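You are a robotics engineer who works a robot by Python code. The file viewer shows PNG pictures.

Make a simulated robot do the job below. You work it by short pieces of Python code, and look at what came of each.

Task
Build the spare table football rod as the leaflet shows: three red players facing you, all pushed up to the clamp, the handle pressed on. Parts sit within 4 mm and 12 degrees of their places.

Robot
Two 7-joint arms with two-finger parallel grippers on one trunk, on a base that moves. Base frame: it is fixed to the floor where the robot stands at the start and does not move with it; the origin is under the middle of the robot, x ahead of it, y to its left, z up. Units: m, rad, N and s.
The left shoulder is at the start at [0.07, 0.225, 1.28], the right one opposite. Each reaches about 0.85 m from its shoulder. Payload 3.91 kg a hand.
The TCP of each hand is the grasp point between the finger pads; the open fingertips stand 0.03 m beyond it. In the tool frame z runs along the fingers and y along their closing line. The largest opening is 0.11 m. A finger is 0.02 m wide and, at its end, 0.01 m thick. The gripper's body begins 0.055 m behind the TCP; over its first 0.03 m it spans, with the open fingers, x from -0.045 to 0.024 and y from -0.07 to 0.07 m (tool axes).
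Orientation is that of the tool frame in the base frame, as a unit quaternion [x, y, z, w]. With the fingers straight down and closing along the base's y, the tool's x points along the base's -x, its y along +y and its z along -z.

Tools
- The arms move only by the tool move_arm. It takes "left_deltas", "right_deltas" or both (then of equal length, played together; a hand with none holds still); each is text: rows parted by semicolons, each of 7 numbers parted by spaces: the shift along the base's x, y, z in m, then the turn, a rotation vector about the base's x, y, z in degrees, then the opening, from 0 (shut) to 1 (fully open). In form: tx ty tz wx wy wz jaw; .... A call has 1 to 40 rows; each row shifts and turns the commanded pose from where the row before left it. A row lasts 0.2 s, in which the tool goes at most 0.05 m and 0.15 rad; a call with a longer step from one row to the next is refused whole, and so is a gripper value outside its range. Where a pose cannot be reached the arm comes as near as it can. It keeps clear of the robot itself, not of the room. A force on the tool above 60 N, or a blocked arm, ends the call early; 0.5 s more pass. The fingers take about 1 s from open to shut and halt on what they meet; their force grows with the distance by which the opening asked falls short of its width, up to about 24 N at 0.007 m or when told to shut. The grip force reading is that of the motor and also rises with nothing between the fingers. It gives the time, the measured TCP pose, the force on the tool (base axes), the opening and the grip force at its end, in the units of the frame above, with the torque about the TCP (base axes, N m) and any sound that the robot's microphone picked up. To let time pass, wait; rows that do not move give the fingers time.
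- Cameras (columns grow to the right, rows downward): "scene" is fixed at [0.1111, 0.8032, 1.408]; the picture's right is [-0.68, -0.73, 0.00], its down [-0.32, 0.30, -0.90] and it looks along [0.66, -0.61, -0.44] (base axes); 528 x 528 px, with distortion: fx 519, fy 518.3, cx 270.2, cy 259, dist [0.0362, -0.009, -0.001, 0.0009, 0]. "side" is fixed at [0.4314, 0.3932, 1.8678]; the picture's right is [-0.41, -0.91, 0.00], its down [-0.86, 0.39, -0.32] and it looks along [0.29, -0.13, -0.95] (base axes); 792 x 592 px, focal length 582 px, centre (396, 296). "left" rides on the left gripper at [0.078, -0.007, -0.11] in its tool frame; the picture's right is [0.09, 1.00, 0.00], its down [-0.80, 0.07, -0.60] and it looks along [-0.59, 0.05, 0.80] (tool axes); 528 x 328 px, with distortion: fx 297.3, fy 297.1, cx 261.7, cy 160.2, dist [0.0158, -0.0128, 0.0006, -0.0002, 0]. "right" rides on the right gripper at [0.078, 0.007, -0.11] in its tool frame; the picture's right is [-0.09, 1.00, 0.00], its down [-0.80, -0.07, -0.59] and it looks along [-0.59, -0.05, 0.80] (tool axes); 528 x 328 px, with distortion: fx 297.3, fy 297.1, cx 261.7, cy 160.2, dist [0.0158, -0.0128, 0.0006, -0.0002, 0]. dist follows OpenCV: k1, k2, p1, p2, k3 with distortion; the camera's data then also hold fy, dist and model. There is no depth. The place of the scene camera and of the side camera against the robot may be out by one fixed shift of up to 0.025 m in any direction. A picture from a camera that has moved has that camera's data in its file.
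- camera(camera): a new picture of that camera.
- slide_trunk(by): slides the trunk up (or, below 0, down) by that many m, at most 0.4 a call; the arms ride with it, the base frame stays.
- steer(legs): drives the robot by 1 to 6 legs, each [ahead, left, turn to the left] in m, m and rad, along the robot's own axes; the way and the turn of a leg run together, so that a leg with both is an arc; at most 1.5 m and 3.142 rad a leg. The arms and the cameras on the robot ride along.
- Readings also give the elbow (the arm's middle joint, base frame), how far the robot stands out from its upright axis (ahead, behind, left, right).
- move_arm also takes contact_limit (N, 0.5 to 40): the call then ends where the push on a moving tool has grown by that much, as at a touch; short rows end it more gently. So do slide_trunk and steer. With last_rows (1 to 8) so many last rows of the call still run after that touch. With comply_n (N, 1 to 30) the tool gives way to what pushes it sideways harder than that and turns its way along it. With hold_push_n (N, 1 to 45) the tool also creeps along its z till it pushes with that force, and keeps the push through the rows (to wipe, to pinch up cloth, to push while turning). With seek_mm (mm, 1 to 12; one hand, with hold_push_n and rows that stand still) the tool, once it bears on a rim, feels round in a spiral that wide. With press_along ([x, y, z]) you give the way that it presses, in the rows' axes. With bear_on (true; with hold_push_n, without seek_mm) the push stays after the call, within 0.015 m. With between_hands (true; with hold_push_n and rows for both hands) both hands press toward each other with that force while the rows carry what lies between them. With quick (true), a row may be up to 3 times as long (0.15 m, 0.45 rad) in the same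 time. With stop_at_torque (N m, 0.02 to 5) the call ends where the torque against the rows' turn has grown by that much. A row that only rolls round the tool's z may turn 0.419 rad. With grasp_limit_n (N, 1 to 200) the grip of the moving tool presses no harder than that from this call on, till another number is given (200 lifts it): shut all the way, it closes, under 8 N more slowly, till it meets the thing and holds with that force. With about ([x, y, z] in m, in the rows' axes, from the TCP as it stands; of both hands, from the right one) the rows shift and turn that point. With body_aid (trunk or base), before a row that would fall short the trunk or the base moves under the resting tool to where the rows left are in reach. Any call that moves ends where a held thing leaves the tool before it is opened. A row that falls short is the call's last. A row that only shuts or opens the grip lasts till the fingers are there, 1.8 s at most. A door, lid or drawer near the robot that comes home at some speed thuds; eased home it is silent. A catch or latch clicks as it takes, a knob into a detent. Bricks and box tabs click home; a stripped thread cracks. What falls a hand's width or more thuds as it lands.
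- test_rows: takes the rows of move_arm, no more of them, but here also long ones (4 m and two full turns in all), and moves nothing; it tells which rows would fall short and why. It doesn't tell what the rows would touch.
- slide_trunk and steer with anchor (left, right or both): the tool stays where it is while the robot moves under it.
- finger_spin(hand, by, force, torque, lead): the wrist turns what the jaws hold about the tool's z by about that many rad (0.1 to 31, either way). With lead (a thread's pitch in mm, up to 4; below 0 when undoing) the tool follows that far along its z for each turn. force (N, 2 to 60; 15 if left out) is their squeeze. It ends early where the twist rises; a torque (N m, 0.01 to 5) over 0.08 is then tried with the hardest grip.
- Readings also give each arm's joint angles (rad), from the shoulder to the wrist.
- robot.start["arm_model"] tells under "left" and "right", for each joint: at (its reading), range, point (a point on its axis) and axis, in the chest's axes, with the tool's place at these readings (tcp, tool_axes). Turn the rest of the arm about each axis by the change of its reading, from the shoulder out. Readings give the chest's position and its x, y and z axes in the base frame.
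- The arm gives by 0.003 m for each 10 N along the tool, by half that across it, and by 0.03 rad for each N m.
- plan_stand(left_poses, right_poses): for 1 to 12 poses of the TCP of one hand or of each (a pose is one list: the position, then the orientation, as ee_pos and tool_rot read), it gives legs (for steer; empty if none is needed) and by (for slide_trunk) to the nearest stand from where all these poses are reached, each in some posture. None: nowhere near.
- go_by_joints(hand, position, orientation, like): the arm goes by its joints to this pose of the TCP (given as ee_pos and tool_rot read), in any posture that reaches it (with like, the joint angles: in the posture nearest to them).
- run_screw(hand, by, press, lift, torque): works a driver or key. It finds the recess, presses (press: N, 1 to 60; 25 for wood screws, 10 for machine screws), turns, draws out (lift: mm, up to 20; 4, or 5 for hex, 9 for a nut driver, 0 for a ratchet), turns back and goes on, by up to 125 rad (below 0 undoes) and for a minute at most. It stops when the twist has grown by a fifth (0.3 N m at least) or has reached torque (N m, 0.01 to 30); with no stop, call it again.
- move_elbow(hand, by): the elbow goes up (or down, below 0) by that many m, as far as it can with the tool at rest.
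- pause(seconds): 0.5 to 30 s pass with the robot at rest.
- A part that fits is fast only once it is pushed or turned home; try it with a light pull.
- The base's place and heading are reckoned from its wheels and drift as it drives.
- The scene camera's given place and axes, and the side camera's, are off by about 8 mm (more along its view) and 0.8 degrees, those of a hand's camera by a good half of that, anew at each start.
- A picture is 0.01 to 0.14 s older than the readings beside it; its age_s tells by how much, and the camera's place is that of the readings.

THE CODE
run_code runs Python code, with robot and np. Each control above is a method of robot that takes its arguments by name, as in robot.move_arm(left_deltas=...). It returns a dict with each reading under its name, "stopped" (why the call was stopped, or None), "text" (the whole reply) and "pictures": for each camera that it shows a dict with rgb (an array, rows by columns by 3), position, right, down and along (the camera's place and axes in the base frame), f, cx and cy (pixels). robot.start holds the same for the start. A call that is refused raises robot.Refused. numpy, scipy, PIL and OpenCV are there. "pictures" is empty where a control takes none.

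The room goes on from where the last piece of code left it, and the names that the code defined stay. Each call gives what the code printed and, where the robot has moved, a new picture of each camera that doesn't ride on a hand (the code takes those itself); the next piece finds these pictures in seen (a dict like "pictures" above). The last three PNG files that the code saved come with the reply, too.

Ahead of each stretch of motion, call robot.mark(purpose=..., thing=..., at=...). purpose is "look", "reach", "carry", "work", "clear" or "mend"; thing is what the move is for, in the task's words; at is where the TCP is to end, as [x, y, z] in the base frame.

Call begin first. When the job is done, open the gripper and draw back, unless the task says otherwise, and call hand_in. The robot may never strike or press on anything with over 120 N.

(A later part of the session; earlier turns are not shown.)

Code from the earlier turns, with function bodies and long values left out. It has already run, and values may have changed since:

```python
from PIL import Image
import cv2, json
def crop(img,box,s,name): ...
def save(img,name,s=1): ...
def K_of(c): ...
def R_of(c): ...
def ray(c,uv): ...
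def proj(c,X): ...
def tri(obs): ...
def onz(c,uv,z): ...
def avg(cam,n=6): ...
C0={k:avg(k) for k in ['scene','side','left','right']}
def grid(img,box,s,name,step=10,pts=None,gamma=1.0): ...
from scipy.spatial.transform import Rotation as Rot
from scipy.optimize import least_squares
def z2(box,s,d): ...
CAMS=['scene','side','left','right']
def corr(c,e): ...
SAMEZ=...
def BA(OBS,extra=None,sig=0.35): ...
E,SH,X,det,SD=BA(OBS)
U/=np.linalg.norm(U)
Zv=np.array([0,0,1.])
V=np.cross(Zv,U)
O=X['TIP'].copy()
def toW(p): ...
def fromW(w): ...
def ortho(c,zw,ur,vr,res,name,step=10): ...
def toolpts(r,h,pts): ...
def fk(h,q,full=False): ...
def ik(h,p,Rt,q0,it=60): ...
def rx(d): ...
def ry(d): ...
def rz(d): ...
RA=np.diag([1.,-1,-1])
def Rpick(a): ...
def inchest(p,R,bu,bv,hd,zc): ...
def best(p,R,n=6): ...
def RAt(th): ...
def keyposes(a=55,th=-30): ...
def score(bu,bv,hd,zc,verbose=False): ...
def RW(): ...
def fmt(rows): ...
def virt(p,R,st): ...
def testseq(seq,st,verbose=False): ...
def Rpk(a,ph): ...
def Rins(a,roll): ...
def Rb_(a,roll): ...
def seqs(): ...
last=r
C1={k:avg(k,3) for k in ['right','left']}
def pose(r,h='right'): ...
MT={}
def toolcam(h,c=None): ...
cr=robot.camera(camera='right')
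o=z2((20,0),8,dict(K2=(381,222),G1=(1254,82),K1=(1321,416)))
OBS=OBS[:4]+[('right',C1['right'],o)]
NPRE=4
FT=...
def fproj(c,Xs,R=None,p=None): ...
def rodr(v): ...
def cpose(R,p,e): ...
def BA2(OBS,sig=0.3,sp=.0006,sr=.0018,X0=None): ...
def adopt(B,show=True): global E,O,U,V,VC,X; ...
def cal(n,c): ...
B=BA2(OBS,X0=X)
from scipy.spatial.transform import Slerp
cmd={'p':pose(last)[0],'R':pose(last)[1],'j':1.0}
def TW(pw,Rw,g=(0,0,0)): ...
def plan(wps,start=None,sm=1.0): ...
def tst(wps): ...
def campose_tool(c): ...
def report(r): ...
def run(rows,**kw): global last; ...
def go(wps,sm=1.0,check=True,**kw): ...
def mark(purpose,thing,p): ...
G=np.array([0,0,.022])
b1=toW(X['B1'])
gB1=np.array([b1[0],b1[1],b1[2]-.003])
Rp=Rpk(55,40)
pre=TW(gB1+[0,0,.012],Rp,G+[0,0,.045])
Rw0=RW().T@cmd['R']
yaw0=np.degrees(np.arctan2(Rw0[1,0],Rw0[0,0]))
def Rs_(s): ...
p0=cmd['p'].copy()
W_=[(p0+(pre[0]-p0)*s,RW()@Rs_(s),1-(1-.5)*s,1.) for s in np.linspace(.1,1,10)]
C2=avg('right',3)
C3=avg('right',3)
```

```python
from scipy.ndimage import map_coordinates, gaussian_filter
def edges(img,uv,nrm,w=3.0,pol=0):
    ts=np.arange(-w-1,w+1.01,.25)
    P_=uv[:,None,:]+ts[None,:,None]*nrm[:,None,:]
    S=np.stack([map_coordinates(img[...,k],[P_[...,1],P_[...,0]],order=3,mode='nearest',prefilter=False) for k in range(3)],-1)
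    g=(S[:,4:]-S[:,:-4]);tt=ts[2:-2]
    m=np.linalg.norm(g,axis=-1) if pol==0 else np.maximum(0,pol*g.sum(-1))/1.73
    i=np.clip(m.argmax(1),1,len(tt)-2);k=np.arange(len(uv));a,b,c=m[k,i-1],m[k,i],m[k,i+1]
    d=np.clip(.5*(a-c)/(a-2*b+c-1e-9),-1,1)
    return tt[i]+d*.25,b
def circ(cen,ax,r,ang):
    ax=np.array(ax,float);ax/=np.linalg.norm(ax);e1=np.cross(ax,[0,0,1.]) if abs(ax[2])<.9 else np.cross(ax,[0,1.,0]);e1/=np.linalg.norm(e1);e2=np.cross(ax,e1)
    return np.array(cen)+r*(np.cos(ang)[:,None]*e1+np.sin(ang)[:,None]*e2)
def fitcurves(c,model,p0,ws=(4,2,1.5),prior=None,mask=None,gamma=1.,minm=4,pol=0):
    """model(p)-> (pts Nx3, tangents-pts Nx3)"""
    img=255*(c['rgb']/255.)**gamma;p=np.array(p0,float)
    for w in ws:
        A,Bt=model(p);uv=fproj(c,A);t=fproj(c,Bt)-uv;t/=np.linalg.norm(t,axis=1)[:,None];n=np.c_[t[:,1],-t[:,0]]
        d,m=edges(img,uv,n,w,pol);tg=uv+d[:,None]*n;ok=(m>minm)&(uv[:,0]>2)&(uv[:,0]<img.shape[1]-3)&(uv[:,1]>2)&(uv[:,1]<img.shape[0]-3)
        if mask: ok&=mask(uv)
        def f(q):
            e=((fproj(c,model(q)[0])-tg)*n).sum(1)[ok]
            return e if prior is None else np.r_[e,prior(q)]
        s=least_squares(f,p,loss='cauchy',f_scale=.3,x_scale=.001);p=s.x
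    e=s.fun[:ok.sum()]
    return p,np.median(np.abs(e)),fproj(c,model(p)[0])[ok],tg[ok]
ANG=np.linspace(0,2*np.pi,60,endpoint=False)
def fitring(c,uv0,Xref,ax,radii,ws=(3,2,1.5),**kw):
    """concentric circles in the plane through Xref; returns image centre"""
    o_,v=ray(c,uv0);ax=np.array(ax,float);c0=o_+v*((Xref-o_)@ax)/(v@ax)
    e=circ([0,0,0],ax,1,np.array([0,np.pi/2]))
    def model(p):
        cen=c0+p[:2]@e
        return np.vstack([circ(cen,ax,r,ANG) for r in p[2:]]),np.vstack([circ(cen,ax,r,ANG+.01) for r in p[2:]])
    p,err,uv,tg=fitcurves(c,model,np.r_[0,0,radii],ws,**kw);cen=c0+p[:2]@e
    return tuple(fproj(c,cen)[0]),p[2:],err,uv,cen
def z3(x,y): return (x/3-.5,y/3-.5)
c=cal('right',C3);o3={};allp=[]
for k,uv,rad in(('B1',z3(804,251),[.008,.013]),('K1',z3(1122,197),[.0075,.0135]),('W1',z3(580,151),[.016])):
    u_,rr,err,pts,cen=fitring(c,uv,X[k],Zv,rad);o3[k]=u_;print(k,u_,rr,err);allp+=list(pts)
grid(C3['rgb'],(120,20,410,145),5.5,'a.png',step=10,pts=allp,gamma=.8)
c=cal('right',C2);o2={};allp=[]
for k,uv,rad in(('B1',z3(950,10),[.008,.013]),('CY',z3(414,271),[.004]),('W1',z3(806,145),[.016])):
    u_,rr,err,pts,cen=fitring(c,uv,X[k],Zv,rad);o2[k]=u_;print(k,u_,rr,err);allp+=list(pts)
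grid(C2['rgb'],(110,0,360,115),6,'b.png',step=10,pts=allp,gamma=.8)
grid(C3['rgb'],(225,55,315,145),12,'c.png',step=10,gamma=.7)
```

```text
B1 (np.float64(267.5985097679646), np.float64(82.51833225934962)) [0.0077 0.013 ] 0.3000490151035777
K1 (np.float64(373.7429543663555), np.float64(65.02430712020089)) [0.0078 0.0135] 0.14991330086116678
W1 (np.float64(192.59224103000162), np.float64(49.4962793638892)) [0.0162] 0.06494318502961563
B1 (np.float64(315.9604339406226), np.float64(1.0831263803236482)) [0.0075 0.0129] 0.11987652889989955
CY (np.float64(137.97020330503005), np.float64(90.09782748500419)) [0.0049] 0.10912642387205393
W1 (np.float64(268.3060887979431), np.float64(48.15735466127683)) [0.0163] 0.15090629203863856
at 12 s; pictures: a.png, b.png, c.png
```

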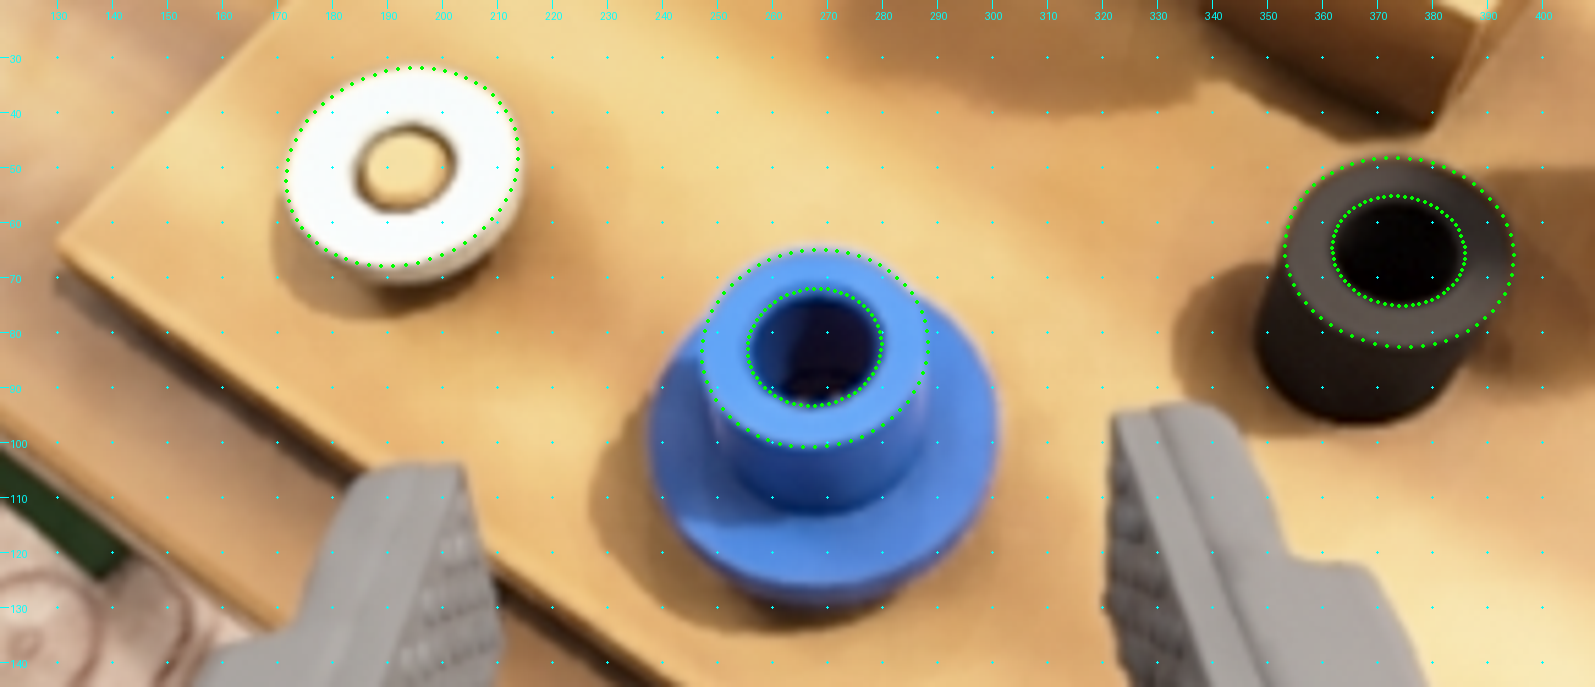

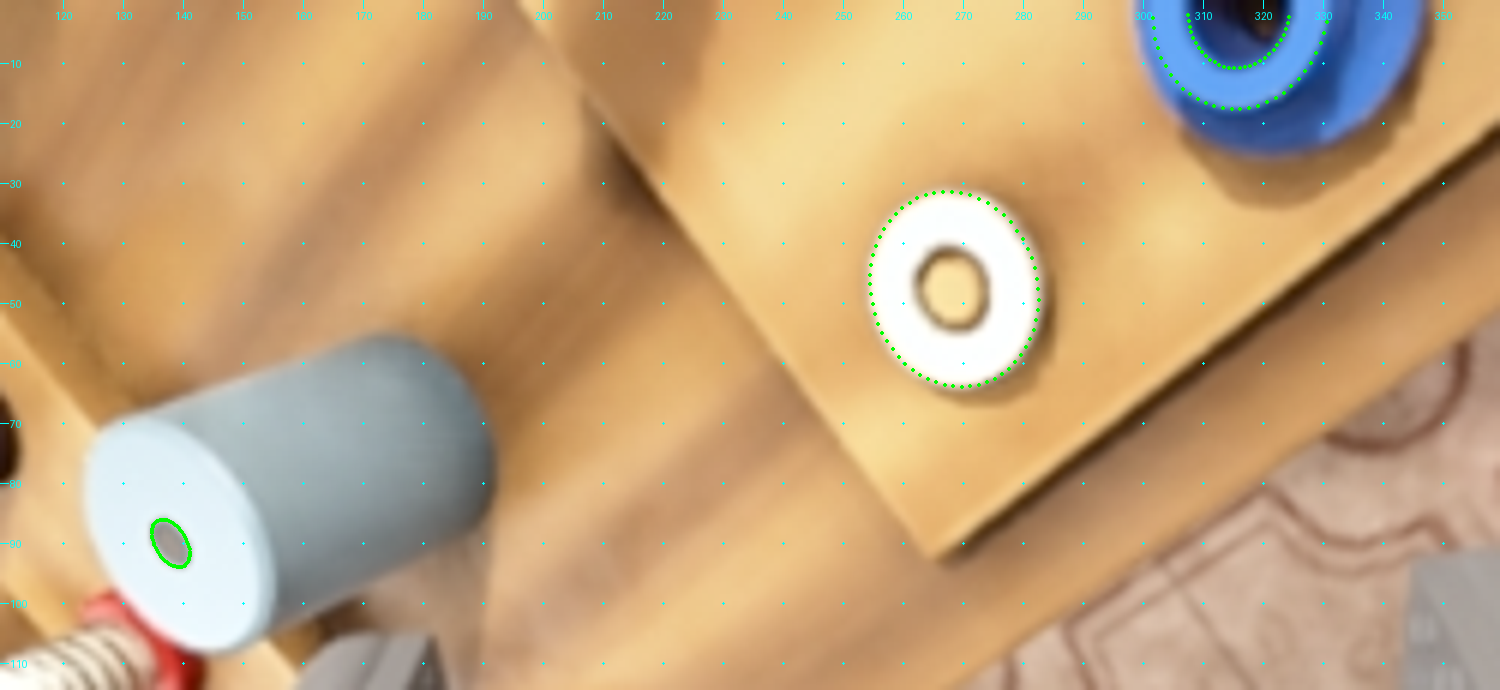

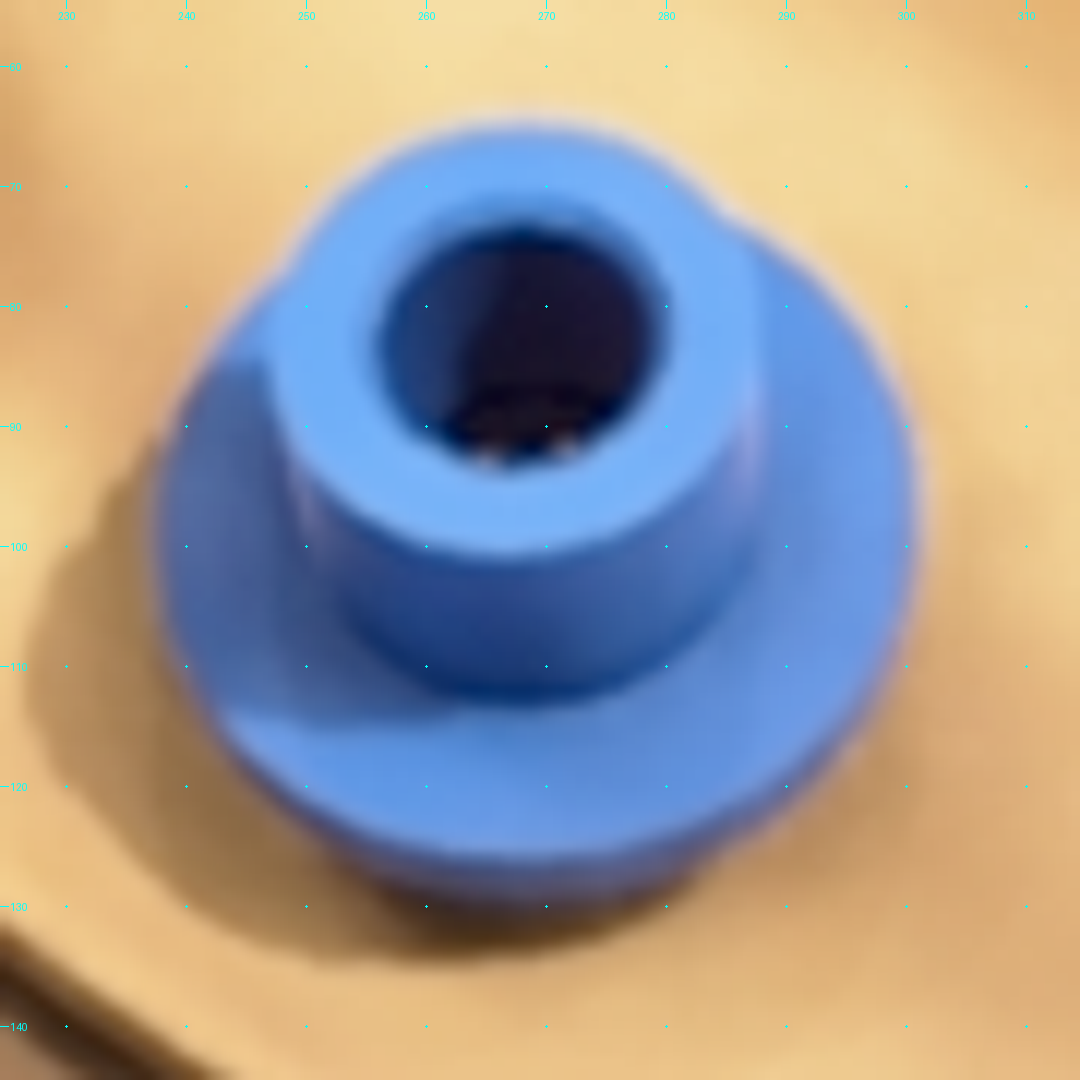

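```python
o3['TFL']=(130.0,63.3);o2['TFL']=(265.3,91.9)
OBS+=[('right',C2,o2),('right',C3,o3)]
B=BA2(OBS,X0=X,sp=.0008,sr=.0018);adopt(B)
for d in B['det'][4:]: print(d)
def truetool(vc,e=None):
    """tool pose from a solved right-camera view"""
    Rm,tm=cpose(MT['right'][1],MT['right'][0],E['right']);R=R_of(vc).T@Rm;return np.array(vc['position'])-R@tm,R
pt,Rt=truetool(VC[-1]);print('true-cmd',RW().T@(pt-cmd['p'])*1000,np.degrees(RW().T@Rot.from_matrix(Rt@cmd['R'].T).as_rotvec()))
print('B1 in tool',Rt.T@(X['B1']-pt))
for k in('B1','W1','K1','TFL','B2'): print(k,toW(X[k])*1000)
```

```text
E [ 0.      0.0007  0.0104 -0.0085 -0.007  -0.0045] [0.0004 0.0006 0.0016 0.0022 0.002  0.0019] drv [ 0.0003  0.0001 -0.0019] fing [-0.0005  0.0003 -0.0002] cost 38.73863685923337
O [0.9293 0.0154 0.9808] [0.0021 0.0019 0.0021] U [ 0.2898 -0.9571  0.    ] B1 [0.5691 0.3737 0.8889] [0.0007 0.0009 0.0017]
[[-0.   0.1  0.2 -0.3  0.7 -0.2]
 [-0.   0.  -0.4 -0.   0.1  0.6]
 [-0.1  0.4  0.4 -0.3 -1.  -1.2]
 [ 0.6 -0.1 -0.7  0.   0.1  1.4]
 [-1.  -0.1  0.3 -0.7 -0.7 -1. ]]
('right', {'K2': [-0.2, 0.1], 'G1': [0.1, -0.1], 'K1': [0.1, 0.2], 'B1': [0.1, -0.1], 'W1': [0.1, -0.0], 'TFL': [-0.3, 0.5], 'TBL': [-0.3, -0.5], 'PFL': [-0.0, 0.2], 'BFR': [0.2, -0.0], 'BFL': [-0.0, -0.4], 'CY': [0.2, 0.1]})
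('right', {'B1': [0.2, -0.2], 'CY': [0.1, -0.2], 'W1': [0.1, 0.1], 'TFL': [-0.5, 0.4]})
('right', {'B1': [-0.1, -0.2], 'K1': [-0.1, 0.1], 'W1': [0.2, -0.1], 'TFL': [-0.1, 0.3]})
('lefttips', [[-0.3, 0.9], [0.0, -0.4], [0.0, -0.0], [0.3, -0.5]])
('righttips', [[0.2, -0.1], [0.3, 0.4], [-0.0, -0.8], [-0.3, 0.4]])
true-cmd [ 2.9168 -4.1294 -0.9718] [-0.4784 -0.2727 -0.0532]
B1 in tool [-0.0017  0.0022  0.0776]
B1 [-447.335  -240.9055  -91.9069]
W1 [-519.3047 -240.8948 -111.8641]
K1 [-401.7891 -184.4763 -104.2093]
TFL [-563.3866 -274.7834 -124.8381]
B2 [-159.5395 -240.1282  -91.8767]
at 12 s; pictures: none, as the robot has not moved
```

```python
def sync(p,R): cmd['p']=np.array(p);cmd['R']=np.array(R)
sync(pt,Rt)
b1=toW(X['B1']);gB1=b1+[0,0,-.003]
tg=TW(gB1,Rp,G)
r=go([(*tg,.38,.35)],sm=.7)
C4=avg('right',2)
c=cal('right',C4);pt,Rt=truetool(c)
print('true-cmd',RW().T@(pt-cmd['p'])*1000,np.degrees(RW().T@Rot.from_matrix(Rt@cmd['R'].T).as_rotvec()))
o4={};allp=[]
for k,rad in(('B1',[.008,.013]),('K1',[.0075,.0135]),('W1',[.016])):
    uv=fproj(c,X[k])[0]
    u_,rr,err,pts,cen=fitring(c,uv,X[k],Zv,rad,ws=(5,3,2,1.5));o4[k]=u_;print(k,np.array(u_)-uv,rr,err,Rt.T@(cen-pt));allp+=list(pts)
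grid(C4['rgb'],(100,0,460,220),4,'a.png',step=20,pts=allp,gamma=.8)
```

```text
t 14.1 stop None err [-2.   3.5 -0.3] [0.29 0.09 0.27] W [-437.7 -251.2  -82.6] F [-0.1 -1.   0.2] T [ 0.04 -0.02  0.02] gap 0.0413 0.0 q [ 1.73  0.17 -2.55  2.01 -0.29 -1.14 -0.41]
    ["right joints allow a turn about the tool's z of: [6.283, -2.618]"]
true-cmd [-0.62    1.6811  0.7872] [ 0.2482 -0.2622  0.1635]
B1 [-1.6044 -2.7986] [0.0075 0.0133] 0.35016219275387006 [ 0.0017 -0.0013  0.0206]
K1 [ 3.1794 -3.6625] [0.0081 0.0137] 0.14148479913411338 [-0.0006  0.0724  0.0395]
W1 [ 0.6245 -3.0358] [0.0163] 0.0498158230752903 [ 0.0126 -0.0555  0.0703]
at 14 s; pictures: scene, side, a.png
```

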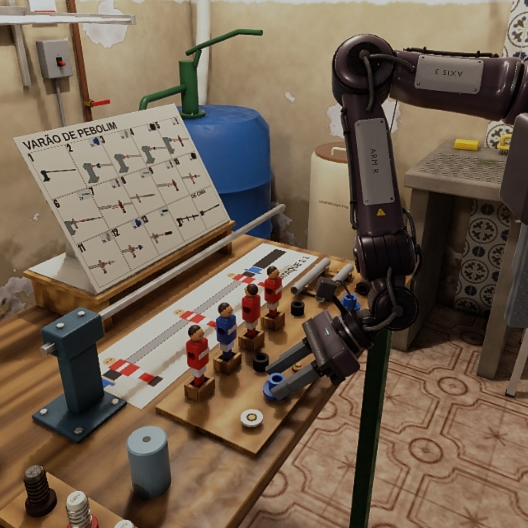

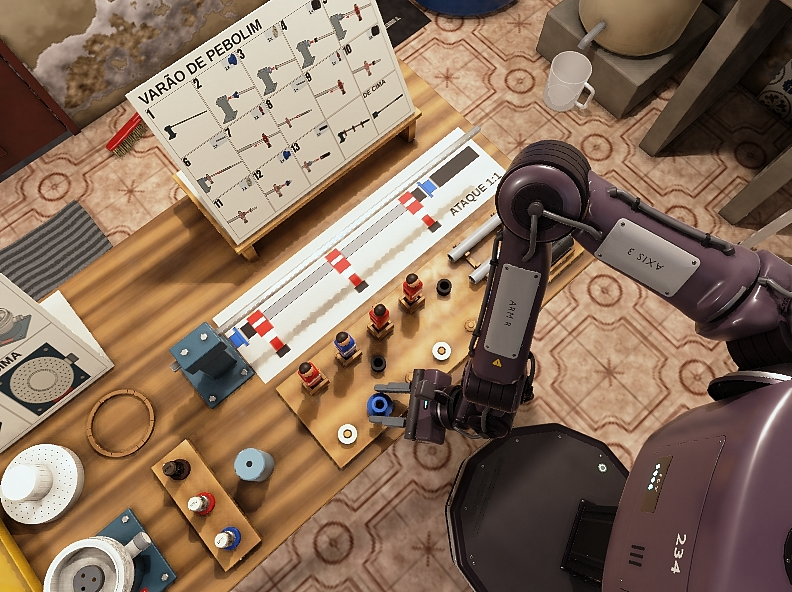

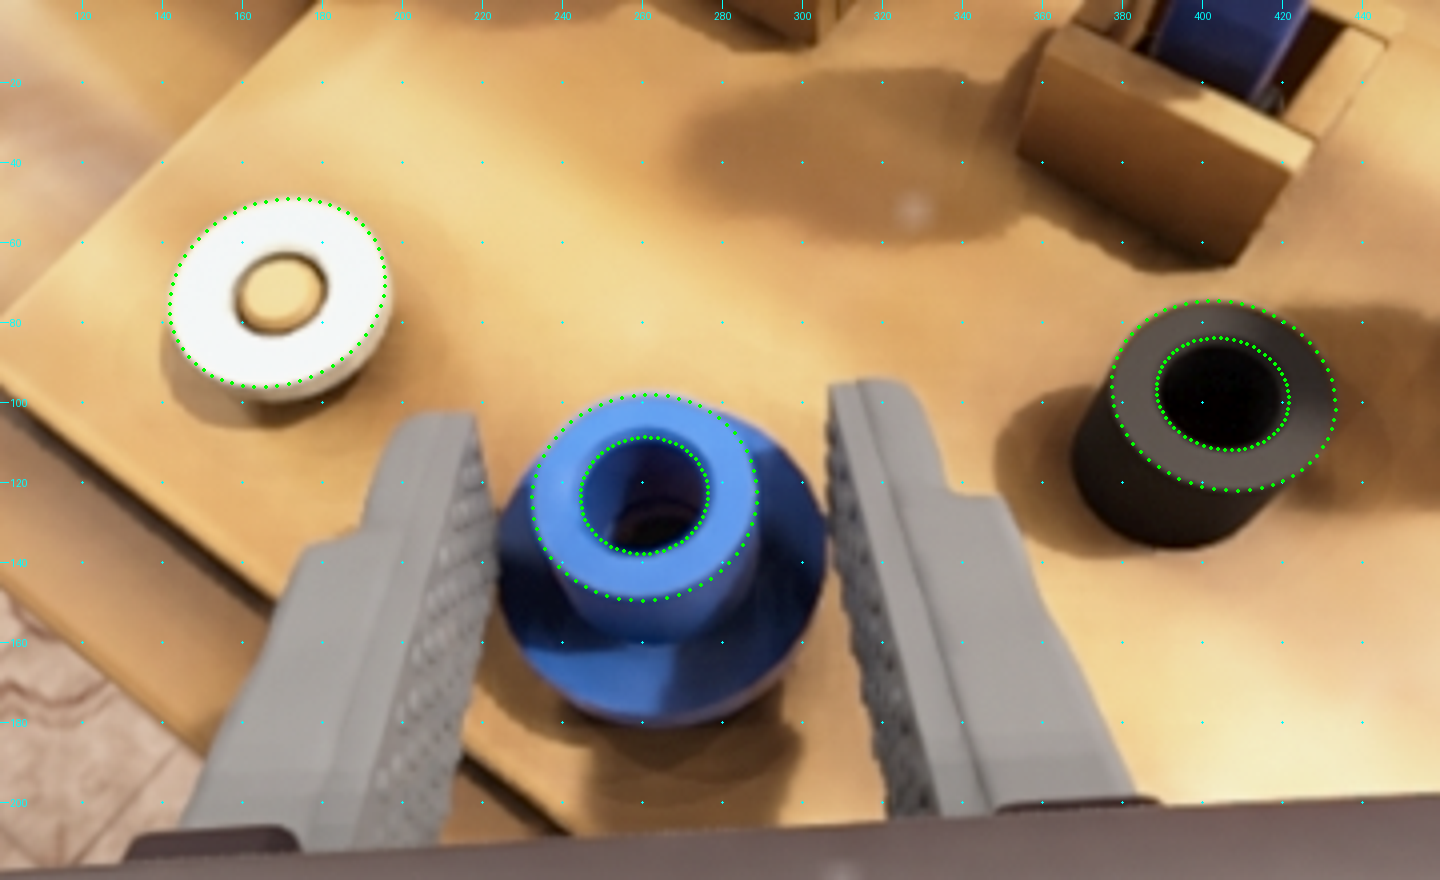

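```python
OBS+=[('right',C4,o4)]
B=BA2(OBS,X0=X,sp=.0008,sr=.0018);adopt(B)
pt,Rt=truetool(VC[-1]);print('true-cmd',RW().T@(pt-cmd['p'])*1000,np.degrees(RW().T@Rot.from_matrix(Rt@cmd['R'].T).as_rotvec()))
bt=Rt.T@(X['B1']-pt);print('B1 in tool',bt)
sync(pt,Rt)
d=Rt[:,1]*bt[1]
r=run([np.r_[d,0,0,0,.3],np.r_[0,0,0,0,0,0,0]])
C5=avg('right',2)
grid(C5['rgb'],(180,70,350,200),8,'a.png',step=10,gamma=.8)
```

```text
E [ 0.0005  0.0008  0.0102 -0.0085 -0.0098 -0.0042] [0.0004 0.0006 0.0015 0.0022 0.0021 0.0019] drv [ 0.0003  0.001  -0.0025] fing [-0.0005  0.0003 -0.0003] cost 53.480885671438344
O [0.9278 0.0153 0.9823] [0.002  0.0018 0.002 ] U [ 0.2883 -0.9575  0.    ] B1 [0.5688 0.3734 0.8906] [0.0006 0.0009 0.0016]
[[-0.2  0.2  0.3 -0.5  0.3 -0. ]
 [ 0.2  0.1 -0.7 -0.1  1.1  0.8]
 [-0.   0.4  0.4 -0.6 -0.7 -0.9]
 [ 0.6 -0.1 -0.5  0.2 -0.1  1.7]
 [-1.  -0.5 -0.3 -0.   0.6 -1.2]
 [ 0.2  0.7  0.8 -0.7 -2.5 -0.2]]
true-cmd [-0.4613  1.1886 -0.2261] [ 0.1376 -0.1767  0.2221]
B1 in tool [ 0.0031 -0.0005  0.0179]
t 16.0 stop None err [-0.9  2.2  0.3] [ 0.12  0.16 -0.27] W [-436.7 -250.9  -83.7] F [-1.3  0.2 -0.4] T [-0.    0.02  0.01] gap 0.0246 23.8 q [ 1.73  0.18 -2.54  2.01 -0.3  -1.14 -0.41]
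    ["right joints allow a turn about the tool's z of: [6.283, -2.618]"]
at 16 s; pictures: scene, side, a.png
```

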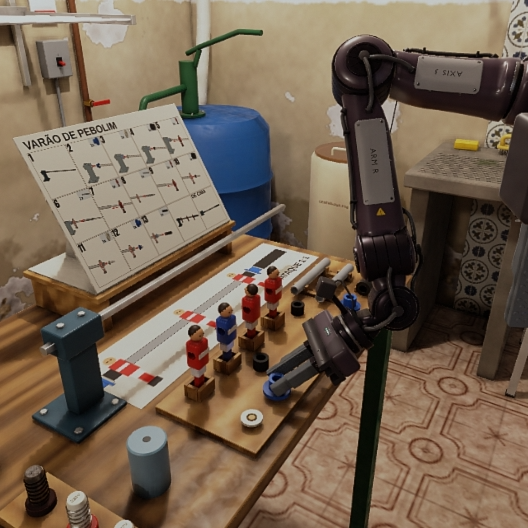

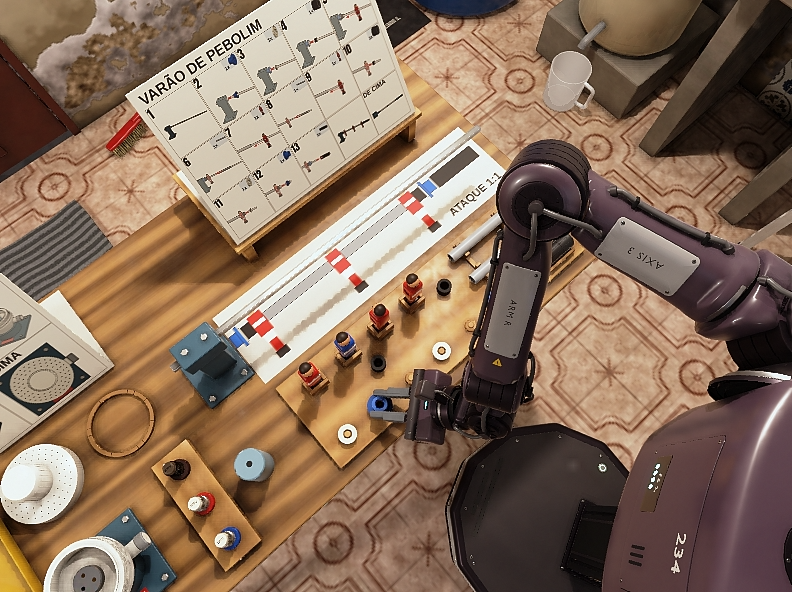

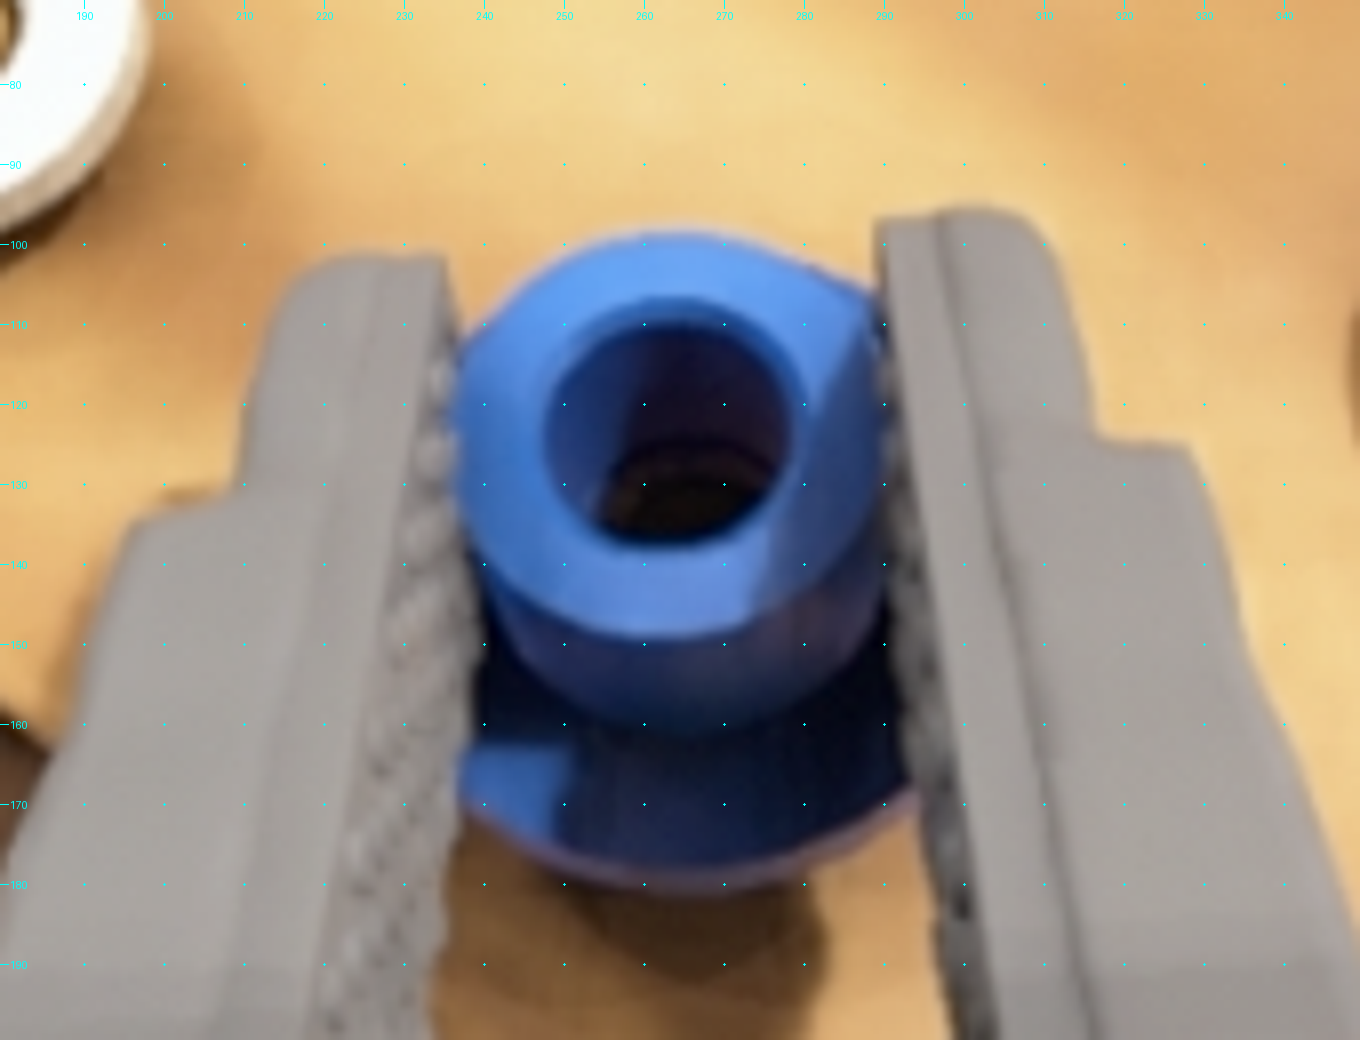

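```python
cn,cs,c1=VC[0],VC[1],VC[4]
def za(x,y): return (150+x/8-.5,300+y/8-.5)
def zb(x,y): return (230+x/8-.5,195+y/8-.5)
def sa(x,y): return (265+x/8-.5,290+y/8-.5)
def sb(x,y): return (390+x/7-.5,115+y/7-.5)
def ra(x,y): return (20+x/8-.5,y/8-.5)
T_={'P1hair':[(cn,za(358,250)),(cs,sa(322,624))],'PBhair':[(cn,za(597,70)),(cs,sa(619,382)),(c1,ra(1303,873))],'P3hair':[(cn,zb(178,755)),(cs,sa(919,160)),(c1,ra(903,720))],'P4hair':[(cn,zb(338,608)),(cs,sb(153,1147)),(c1,ra(470,610))],
 'P4bore':[(cn,zb(317,769)),(c1,ra(637,556))],'P3bore':[(cn,zb(133,917)),(c1,ra(1040,698))],
 'S1end':[(cn,zb(516,765)),(cs,sb(424,997)),(c1,ra(147,297))],'S2end':[(cn,zb(716,823)),(cs,sb(575,1153))],'Hend':[(cn,zb(1061,751)),(cs,sb(958,1114))]}
PT={}
for k,o_ in T_.items():
    p_,e=tri(o_);PT[k]=toW(p_);print(k,(PT[k]*1000).round(1),[list(x) for x in e])
for k in X: print(k,(toW(X[k])*1000).round(1),end='; ')
```

```text
P1hair [-502.8 -131.6  -11.7] [[np.float64(0.0), np.float64(0.0)], [np.float64(-0.0), np.float64(-0.0)]]
PBhair [-427.9 -132.5  -12.1] [[np.float64(0.1), np.float64(0.0)], [np.float64(-0.0), np.float64(0.0)], [np.float64(-0.0), np.float64(0.1)]]
P3hair [-353.2 -137.2  -11.7] [[np.float64(0.3), np.float64(0.1)], [np.float64(-0.1), np.float64(0.1)], [np.float64(-0.2), np.float64(0.3)]]
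P4hair [-278.9 -132.1  -10.9] [[np.float64(-0.1), np.float64(0.1)], [np.float64(-0.0), np.float64(0.2)], [np.float64(-0.4), np.float64(0.1)]]
P4bore [-293.2 -135.4  -44.5] [[np.float64(-0.1), np.float64(-0.0)], [np.float64(-0.0), np.float64(-0.1)]]
P3bore [-368.5 -134.2  -44.1] [[np.float64(-0.4), np.float64(-0.2)], [np.float64(-0.0), np.float64(-0.4)]]
S1end [-172.1 -123.3 -106.1] [[np.float64(-0.2), np.float64(0.0)], [np.float64(0.1), np.float64(0.2)], [np.float64(-0.3), np.float64(0.0)]]
S2end [-173.  -180.9 -105. ] [[np.float64(0.0), np.float64(0.0)], [np.float64(-0.0), np.float64(-0.0)]]
Hend [ -90.1 -239.3 -106.8] [[np.float64(-0.2), np.float64(-0.0)], [np.float64(0.2), np.float64(0.1)]]
B1 [-446.5 -240.5  -91.8]; B2 [-159.3 -239.5  -91.7]; BFL [-655.2  -37.2 -123.6]; BFR [-585.4  -36.9 -123.7]; CL [-625.8    0.6   22.7]; CR [-589.5    0.7   22.7]; CY [-662.9 -180.1  -59.8]; G1 [-374.6 -239.8 -112.8]; G2 [-231.  -239.8 -112.8]; K1 [-400.9 -183.9 -104. ]; K2 [-218.4 -156.  -104. ]; PBR [  47.2   84.6 -132.8]; PFL [-571.7  -75.8 -132.8]; PFR [  47.   -75.4 -132.8]; STUB [-657.6   -0.     0.3]; TBL [-563.3  -96.6 -124.7]; TC [  71.2 -298.2 -132.8]; TFL [-562.1 -274.1 -124.8]; TFR [  34.6 -273.5 -124.8]; TIP [0. 0. 0.]; W1 [-518.1 -240.1 -112. ]; W2 [-302.9 -239.7 -111.9];
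at 16 s; pictures: none, as the robot has not moved
```

```python
def bx(c,h): return (np.array(c)/1000.,np.array(h)/1000.)
OB={'table':bx((-600,150,-160),(671,448,27)),'tray':bx((-264,-185,-129),(299,89,4.3)),'rod':bx((-328,0,0),(328,7,7)),'clamp':bx((-608,0,-55),(36,20,78)),
'leaf':bx((-245,300,50),(230,180,190)),'cyl':bx((-663,-180,-96),(25,25,37)),
'P1':bx((-503,-135,-62),(15,13,63)),'PB':bx((-428,-135,-62),(15,13,63)),'P3':bx((-353.5,-135,-62),(15,13,63)),'P4':bx((-279,-135,-62),(15,13,63)),
'W1':bx((-518,-240,-118),(16,16,6)),'W2':bx((-303,-240,-118),(16,16,6)),'B2':bx((-159,-240,-108),(22,22,16)),'K1':bx((-401,-184,-114),(13.5,13.5,10)),'K2':bx((-218,-156,-114),(13.5,13.5,10)),
'S1':bx((-94,-123,-106),(79,10,10)),'S2':bx((-94,-181,-106),(79,10,10)),'H':bx((-35,-240,-107),(55,16,16))}
for k,u in(('s1',-503),('sB',-428),('s3',-353.5),('s4',-279)): OB[k]=bx((u,-135,-112),(20,17,13))
for k,u in(('g0',-446.5),('g1',-374.6),('g2',-231)): OB[k]=bx((u,-240,-118.5),(10,10,6))
def boxpts(lo,hi,s=.008):
    ax=[np.linspace(l,h,max(2,int(np.ceil((h-l)/s))+1)) for l,h in zip(lo,hi)]
    return np.stack(np.meshgrid(*ax),-1).reshape(-1,3)
_a=np.linspace(0,2*np.pi,20,endpoint=False)
BODY=np.vstack([boxpts((-.025,-.06,-.11),(.025,.06,-.055)),boxpts((-.046,-.03,-.102),(-.024,.03,-.058)),boxpts((.07,-.015,-.15),(.106,.03,-.108)),boxpts((.03,-.01,-.14),(.08,.02,-.125))]+[np.c_[r_*np.cos(_a),r_*np.sin(_a),np.full(20,z)] for z,r_ in((-.11,.036),(-.125,.038),(-.14,.042),(-.16,.045),(-.18,.055),(-.2,.06),(-.23,.06))])
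def handpts(j):
    g=j*.055;F=np.vstack([boxpts((-.01,g,0),(.01,g+.01,.03),.005),boxpts((-.01,g,-.055),(.01,g+.016,0))]);return np.vstack([F,F*[1,-1,1]])
def clear(rows,held=None,skip=(),gap=None,start=None,top=4):
    s=start or cmd;p,R=s['p'].copy(),s['R'].copy();res={}
    for i,w in enumerate(rows):
        for f in(.5,1.):
            pp=p+w[:3]*f;RR=Rot.from_rotvec(np.radians(w[3:6])*f).as_matrix()@R
            for nm,pts in(('body',BODY),('fing',handpts(w[6] if gap is None else gap/.11)),('held',held)):
                if pts is None: continue
                Wp=(pp+pts@RR.T-O)@RW()
                for k,(c_,h_) in OB.items():
                    if k in skip: continue
                    q=np.abs(Wp-c_)-h_;d=(np.linalg.norm(np.maximum(q,0),axis=1)+np.minimum(q.max(1),0)).min()
                    if d<res.get((k,nm),(9,))[0]: res[(k,nm)]=(d,i)
        p,R=pp,RR
    print('clear:',[(k,round(v[0]*1000,1),v[1]) for k,v in sorted(res.items(),key=lambda x:x[1][0])[:top]],'rows',len(rows))
# in-hand pose of the bearing
def tcam(c): return corr(toolcam('right',c),E['right'])
axT=Rt.T@Zv
ct=tcam(C5)
u_,rr,err,pts,cen=fitring(ct,(263,123),bt,axT,[.0085,.013]);print(u_,rr,err,cen,axT)
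topT=cen
heldB=np.vstack([circ(topT-axT*s,axT,r_,_a) for s,r_ in((0,.013),(.018,.022),(.024,.022))])
Rb=Rb_(55,50);print(Rb@axT)
rad=-Rb[:,2].copy();rad[0]=0;rad/=np.linalg.norm(rad);print(rad)
w=toW(cmd['p']+cmd['R']@topT)
Rm=Slerp([0,1],Rot.from_matrix([Rp,Rb]))
wp=[(cmd['p']+[0,0,.03],cmd['R'],0,.35),(*TW((-.2,-.225,.0),Rm(.45).as_matrix(),topT),0,1),(*TW(np.array([.035,0,0])+rad*.04,Rb,topT),0,1)]
rows=plan(wp);clear(rows,heldB,gap=.025,top=8);print(robot.test_rows(right_deltas=fmt(rows))['text'])
```

```text
(np.float64(263.74727583158045), np.float64(122.56791970750874)) [0.0078 0.0132] 0.5324826647937293 [0.0032 0.0005 0.018 ] [ 0.8191  0.0039 -0.5737]
[-1.      0.0029  0.0026]
[ 0.     -0.6428  0.766 ]
clear: [(('g0', 'fing'), np.float64(4.5), 0), (('g0', 'held'), np.float64(7.8), 0), (('tray', 'held'), np.float64(10.4), 0), (('tray', 'fing'), np.float64(16.6), 0), (('table', 'held'), np.float64(18.7), 0), (('table', 'fing'), np.float64(24.9), 0), (('rod', 'fing'), np.float64(29.9), 14), (('K1', 'held'), np.float64(29.9), 2)] rows 16
every row is in reach
at 16 s; pictures: scene, side
```

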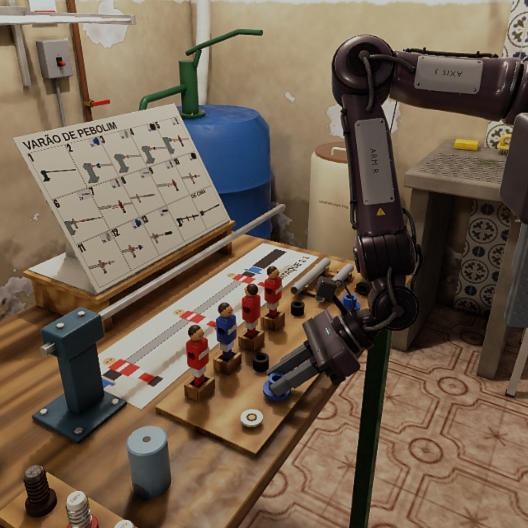

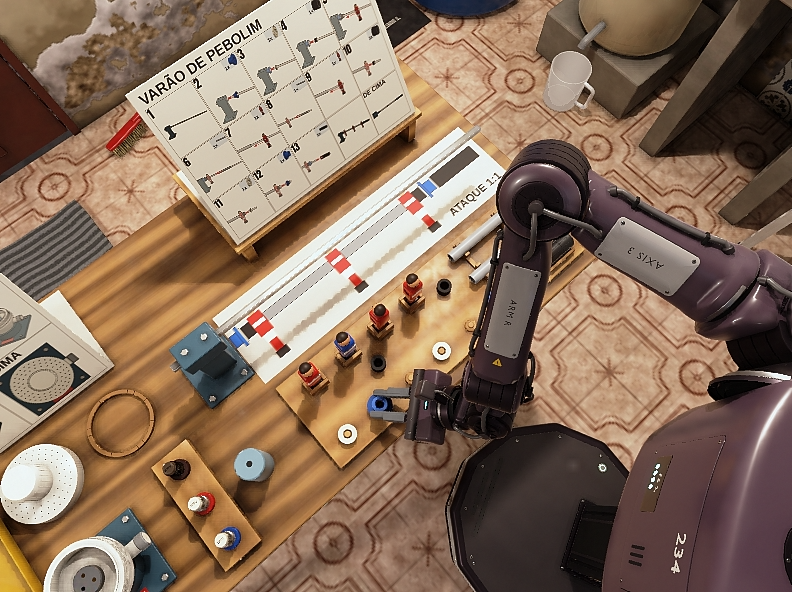

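```python
mark('carry','first bearing',TW((-.035,0,0),Rb,topT)[0])
r=run(rows)
C6=avg('right',3)
c=cal('right',C6)
grid(C6['rgb'],(0,0,528,230),3,'a.png',step=20,pts=fproj(c,np.array(list(X.values()))),gamma=.8)
grid(C6['rgb'],(200,0,330,190),7,'b.png',step=10,gamma=1)
```

```text
t 20.4 stop None err [-1.5  1.7  2. ] [0.11 0.54 0.23] W [ 25.8 -35.1  45.1] F [ 0.4 -0.3  0.4] T [ 0.03  0.04 -0.01] gap 0.0246 24.0 q [ 2.09  1.19 -2.42  1.8  -1.43 -0.76 -1.83]
    ["right joints allow a turn about the tool's z of: [4.887, -1.222]"]
at 20 s; pictures: scene, side, a.png, b.png
```

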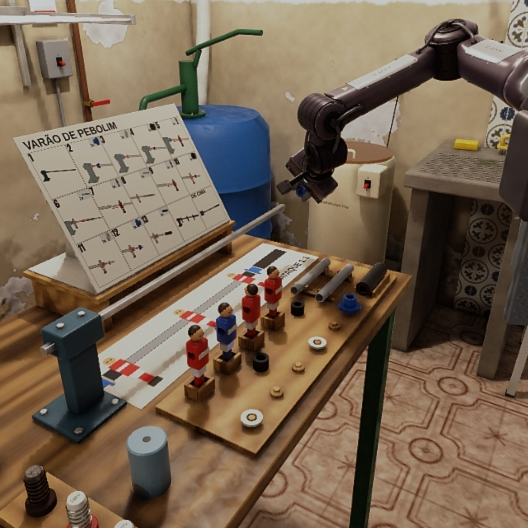

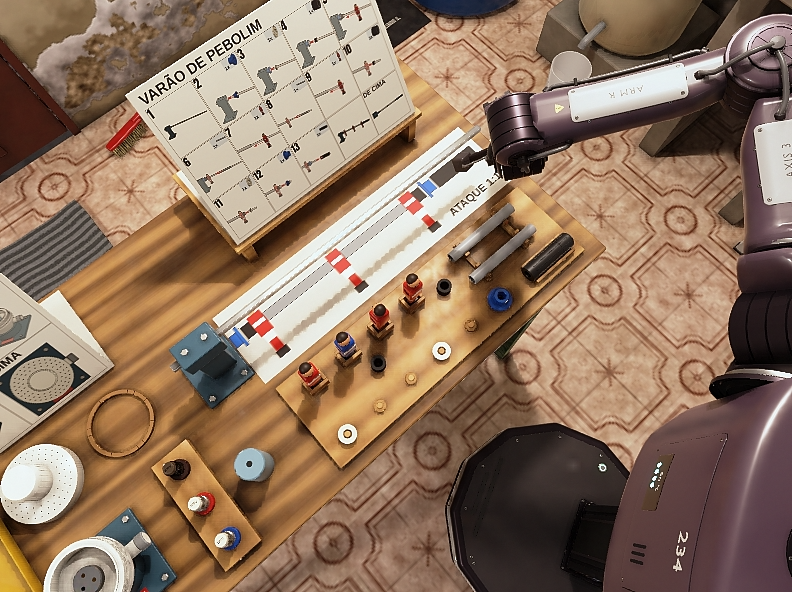

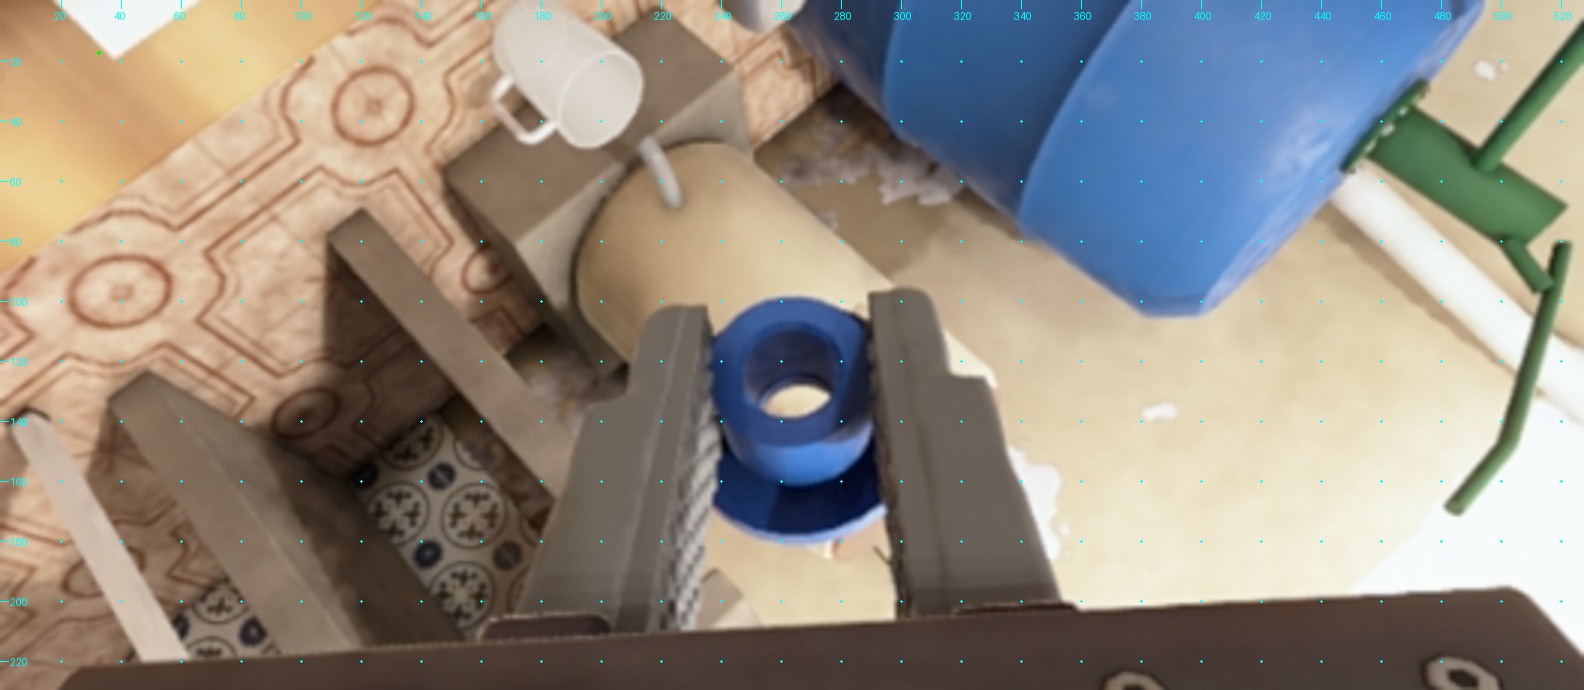

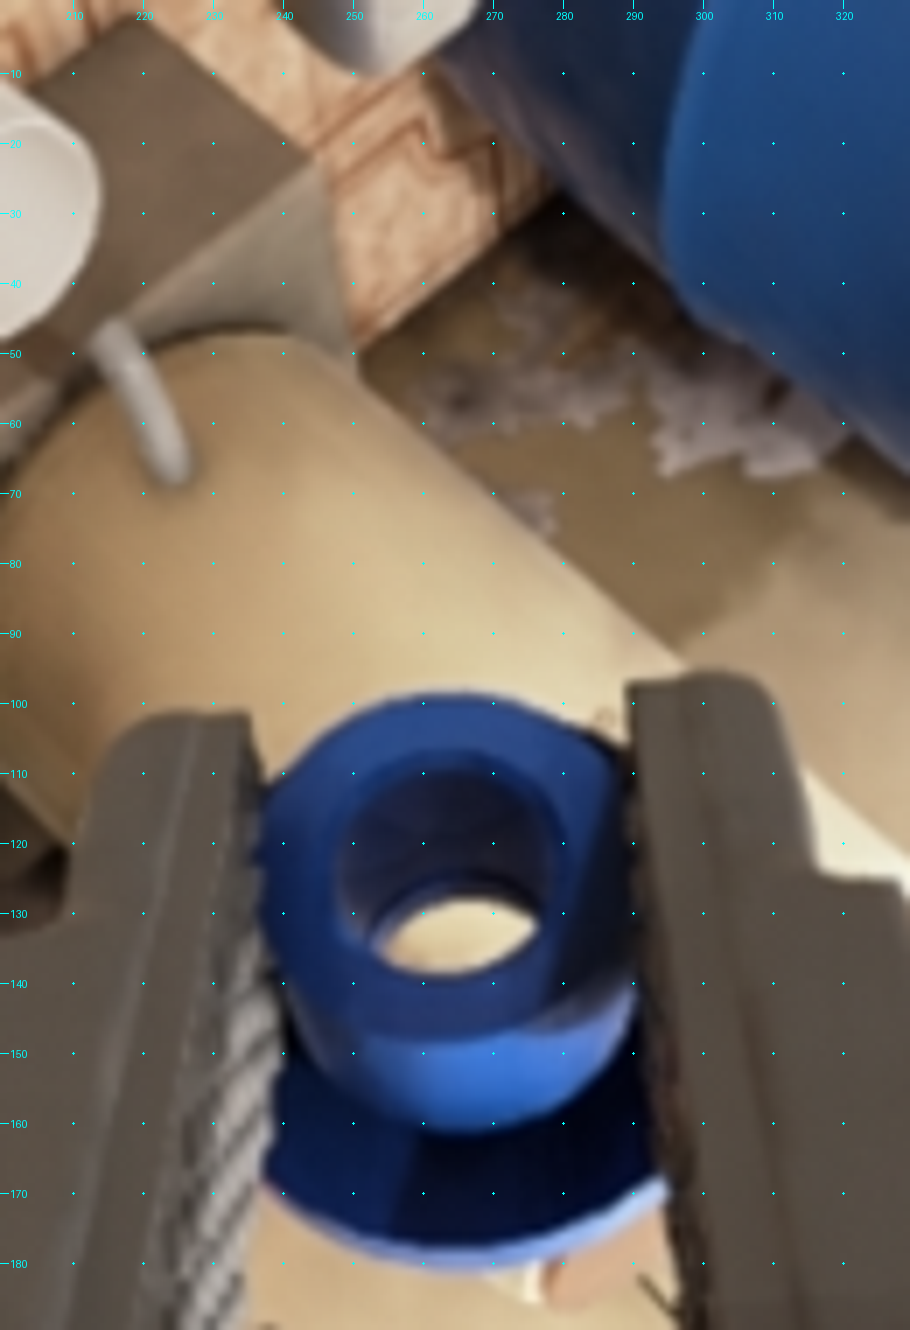

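```python
a=grid(C6['rgb'],(10,0,80,40),11,None,step=10,gamma=1.5);b=grid(C6['rgb'],(220,0,290,40),11,None,step=10,pts=fproj(c,X['TIP']))
w=Image.new('RGB',(1540,440));w.paste(a,(0,0));w.paste(b,(770,0));w.save('a.png')
print(fproj(c,X['TIP']),fproj(c,X['PBR']))
grid(C0['scene']['rgb'],(255,195,295,225),20,'b.png',step=10,pts=fproj(VC[0],X['TIP']),gamma=.8)
grid(C0['side']['rgb'],(450,118,490,148),20,'c.png',step=10,pts=fproj(VC[1],X['TIP']))
```

```text
[[251.4234  -3.7717]] [[ 223.1456 -112.9542]]
at 20 s; pictures: a.png, b.png, c.png
```

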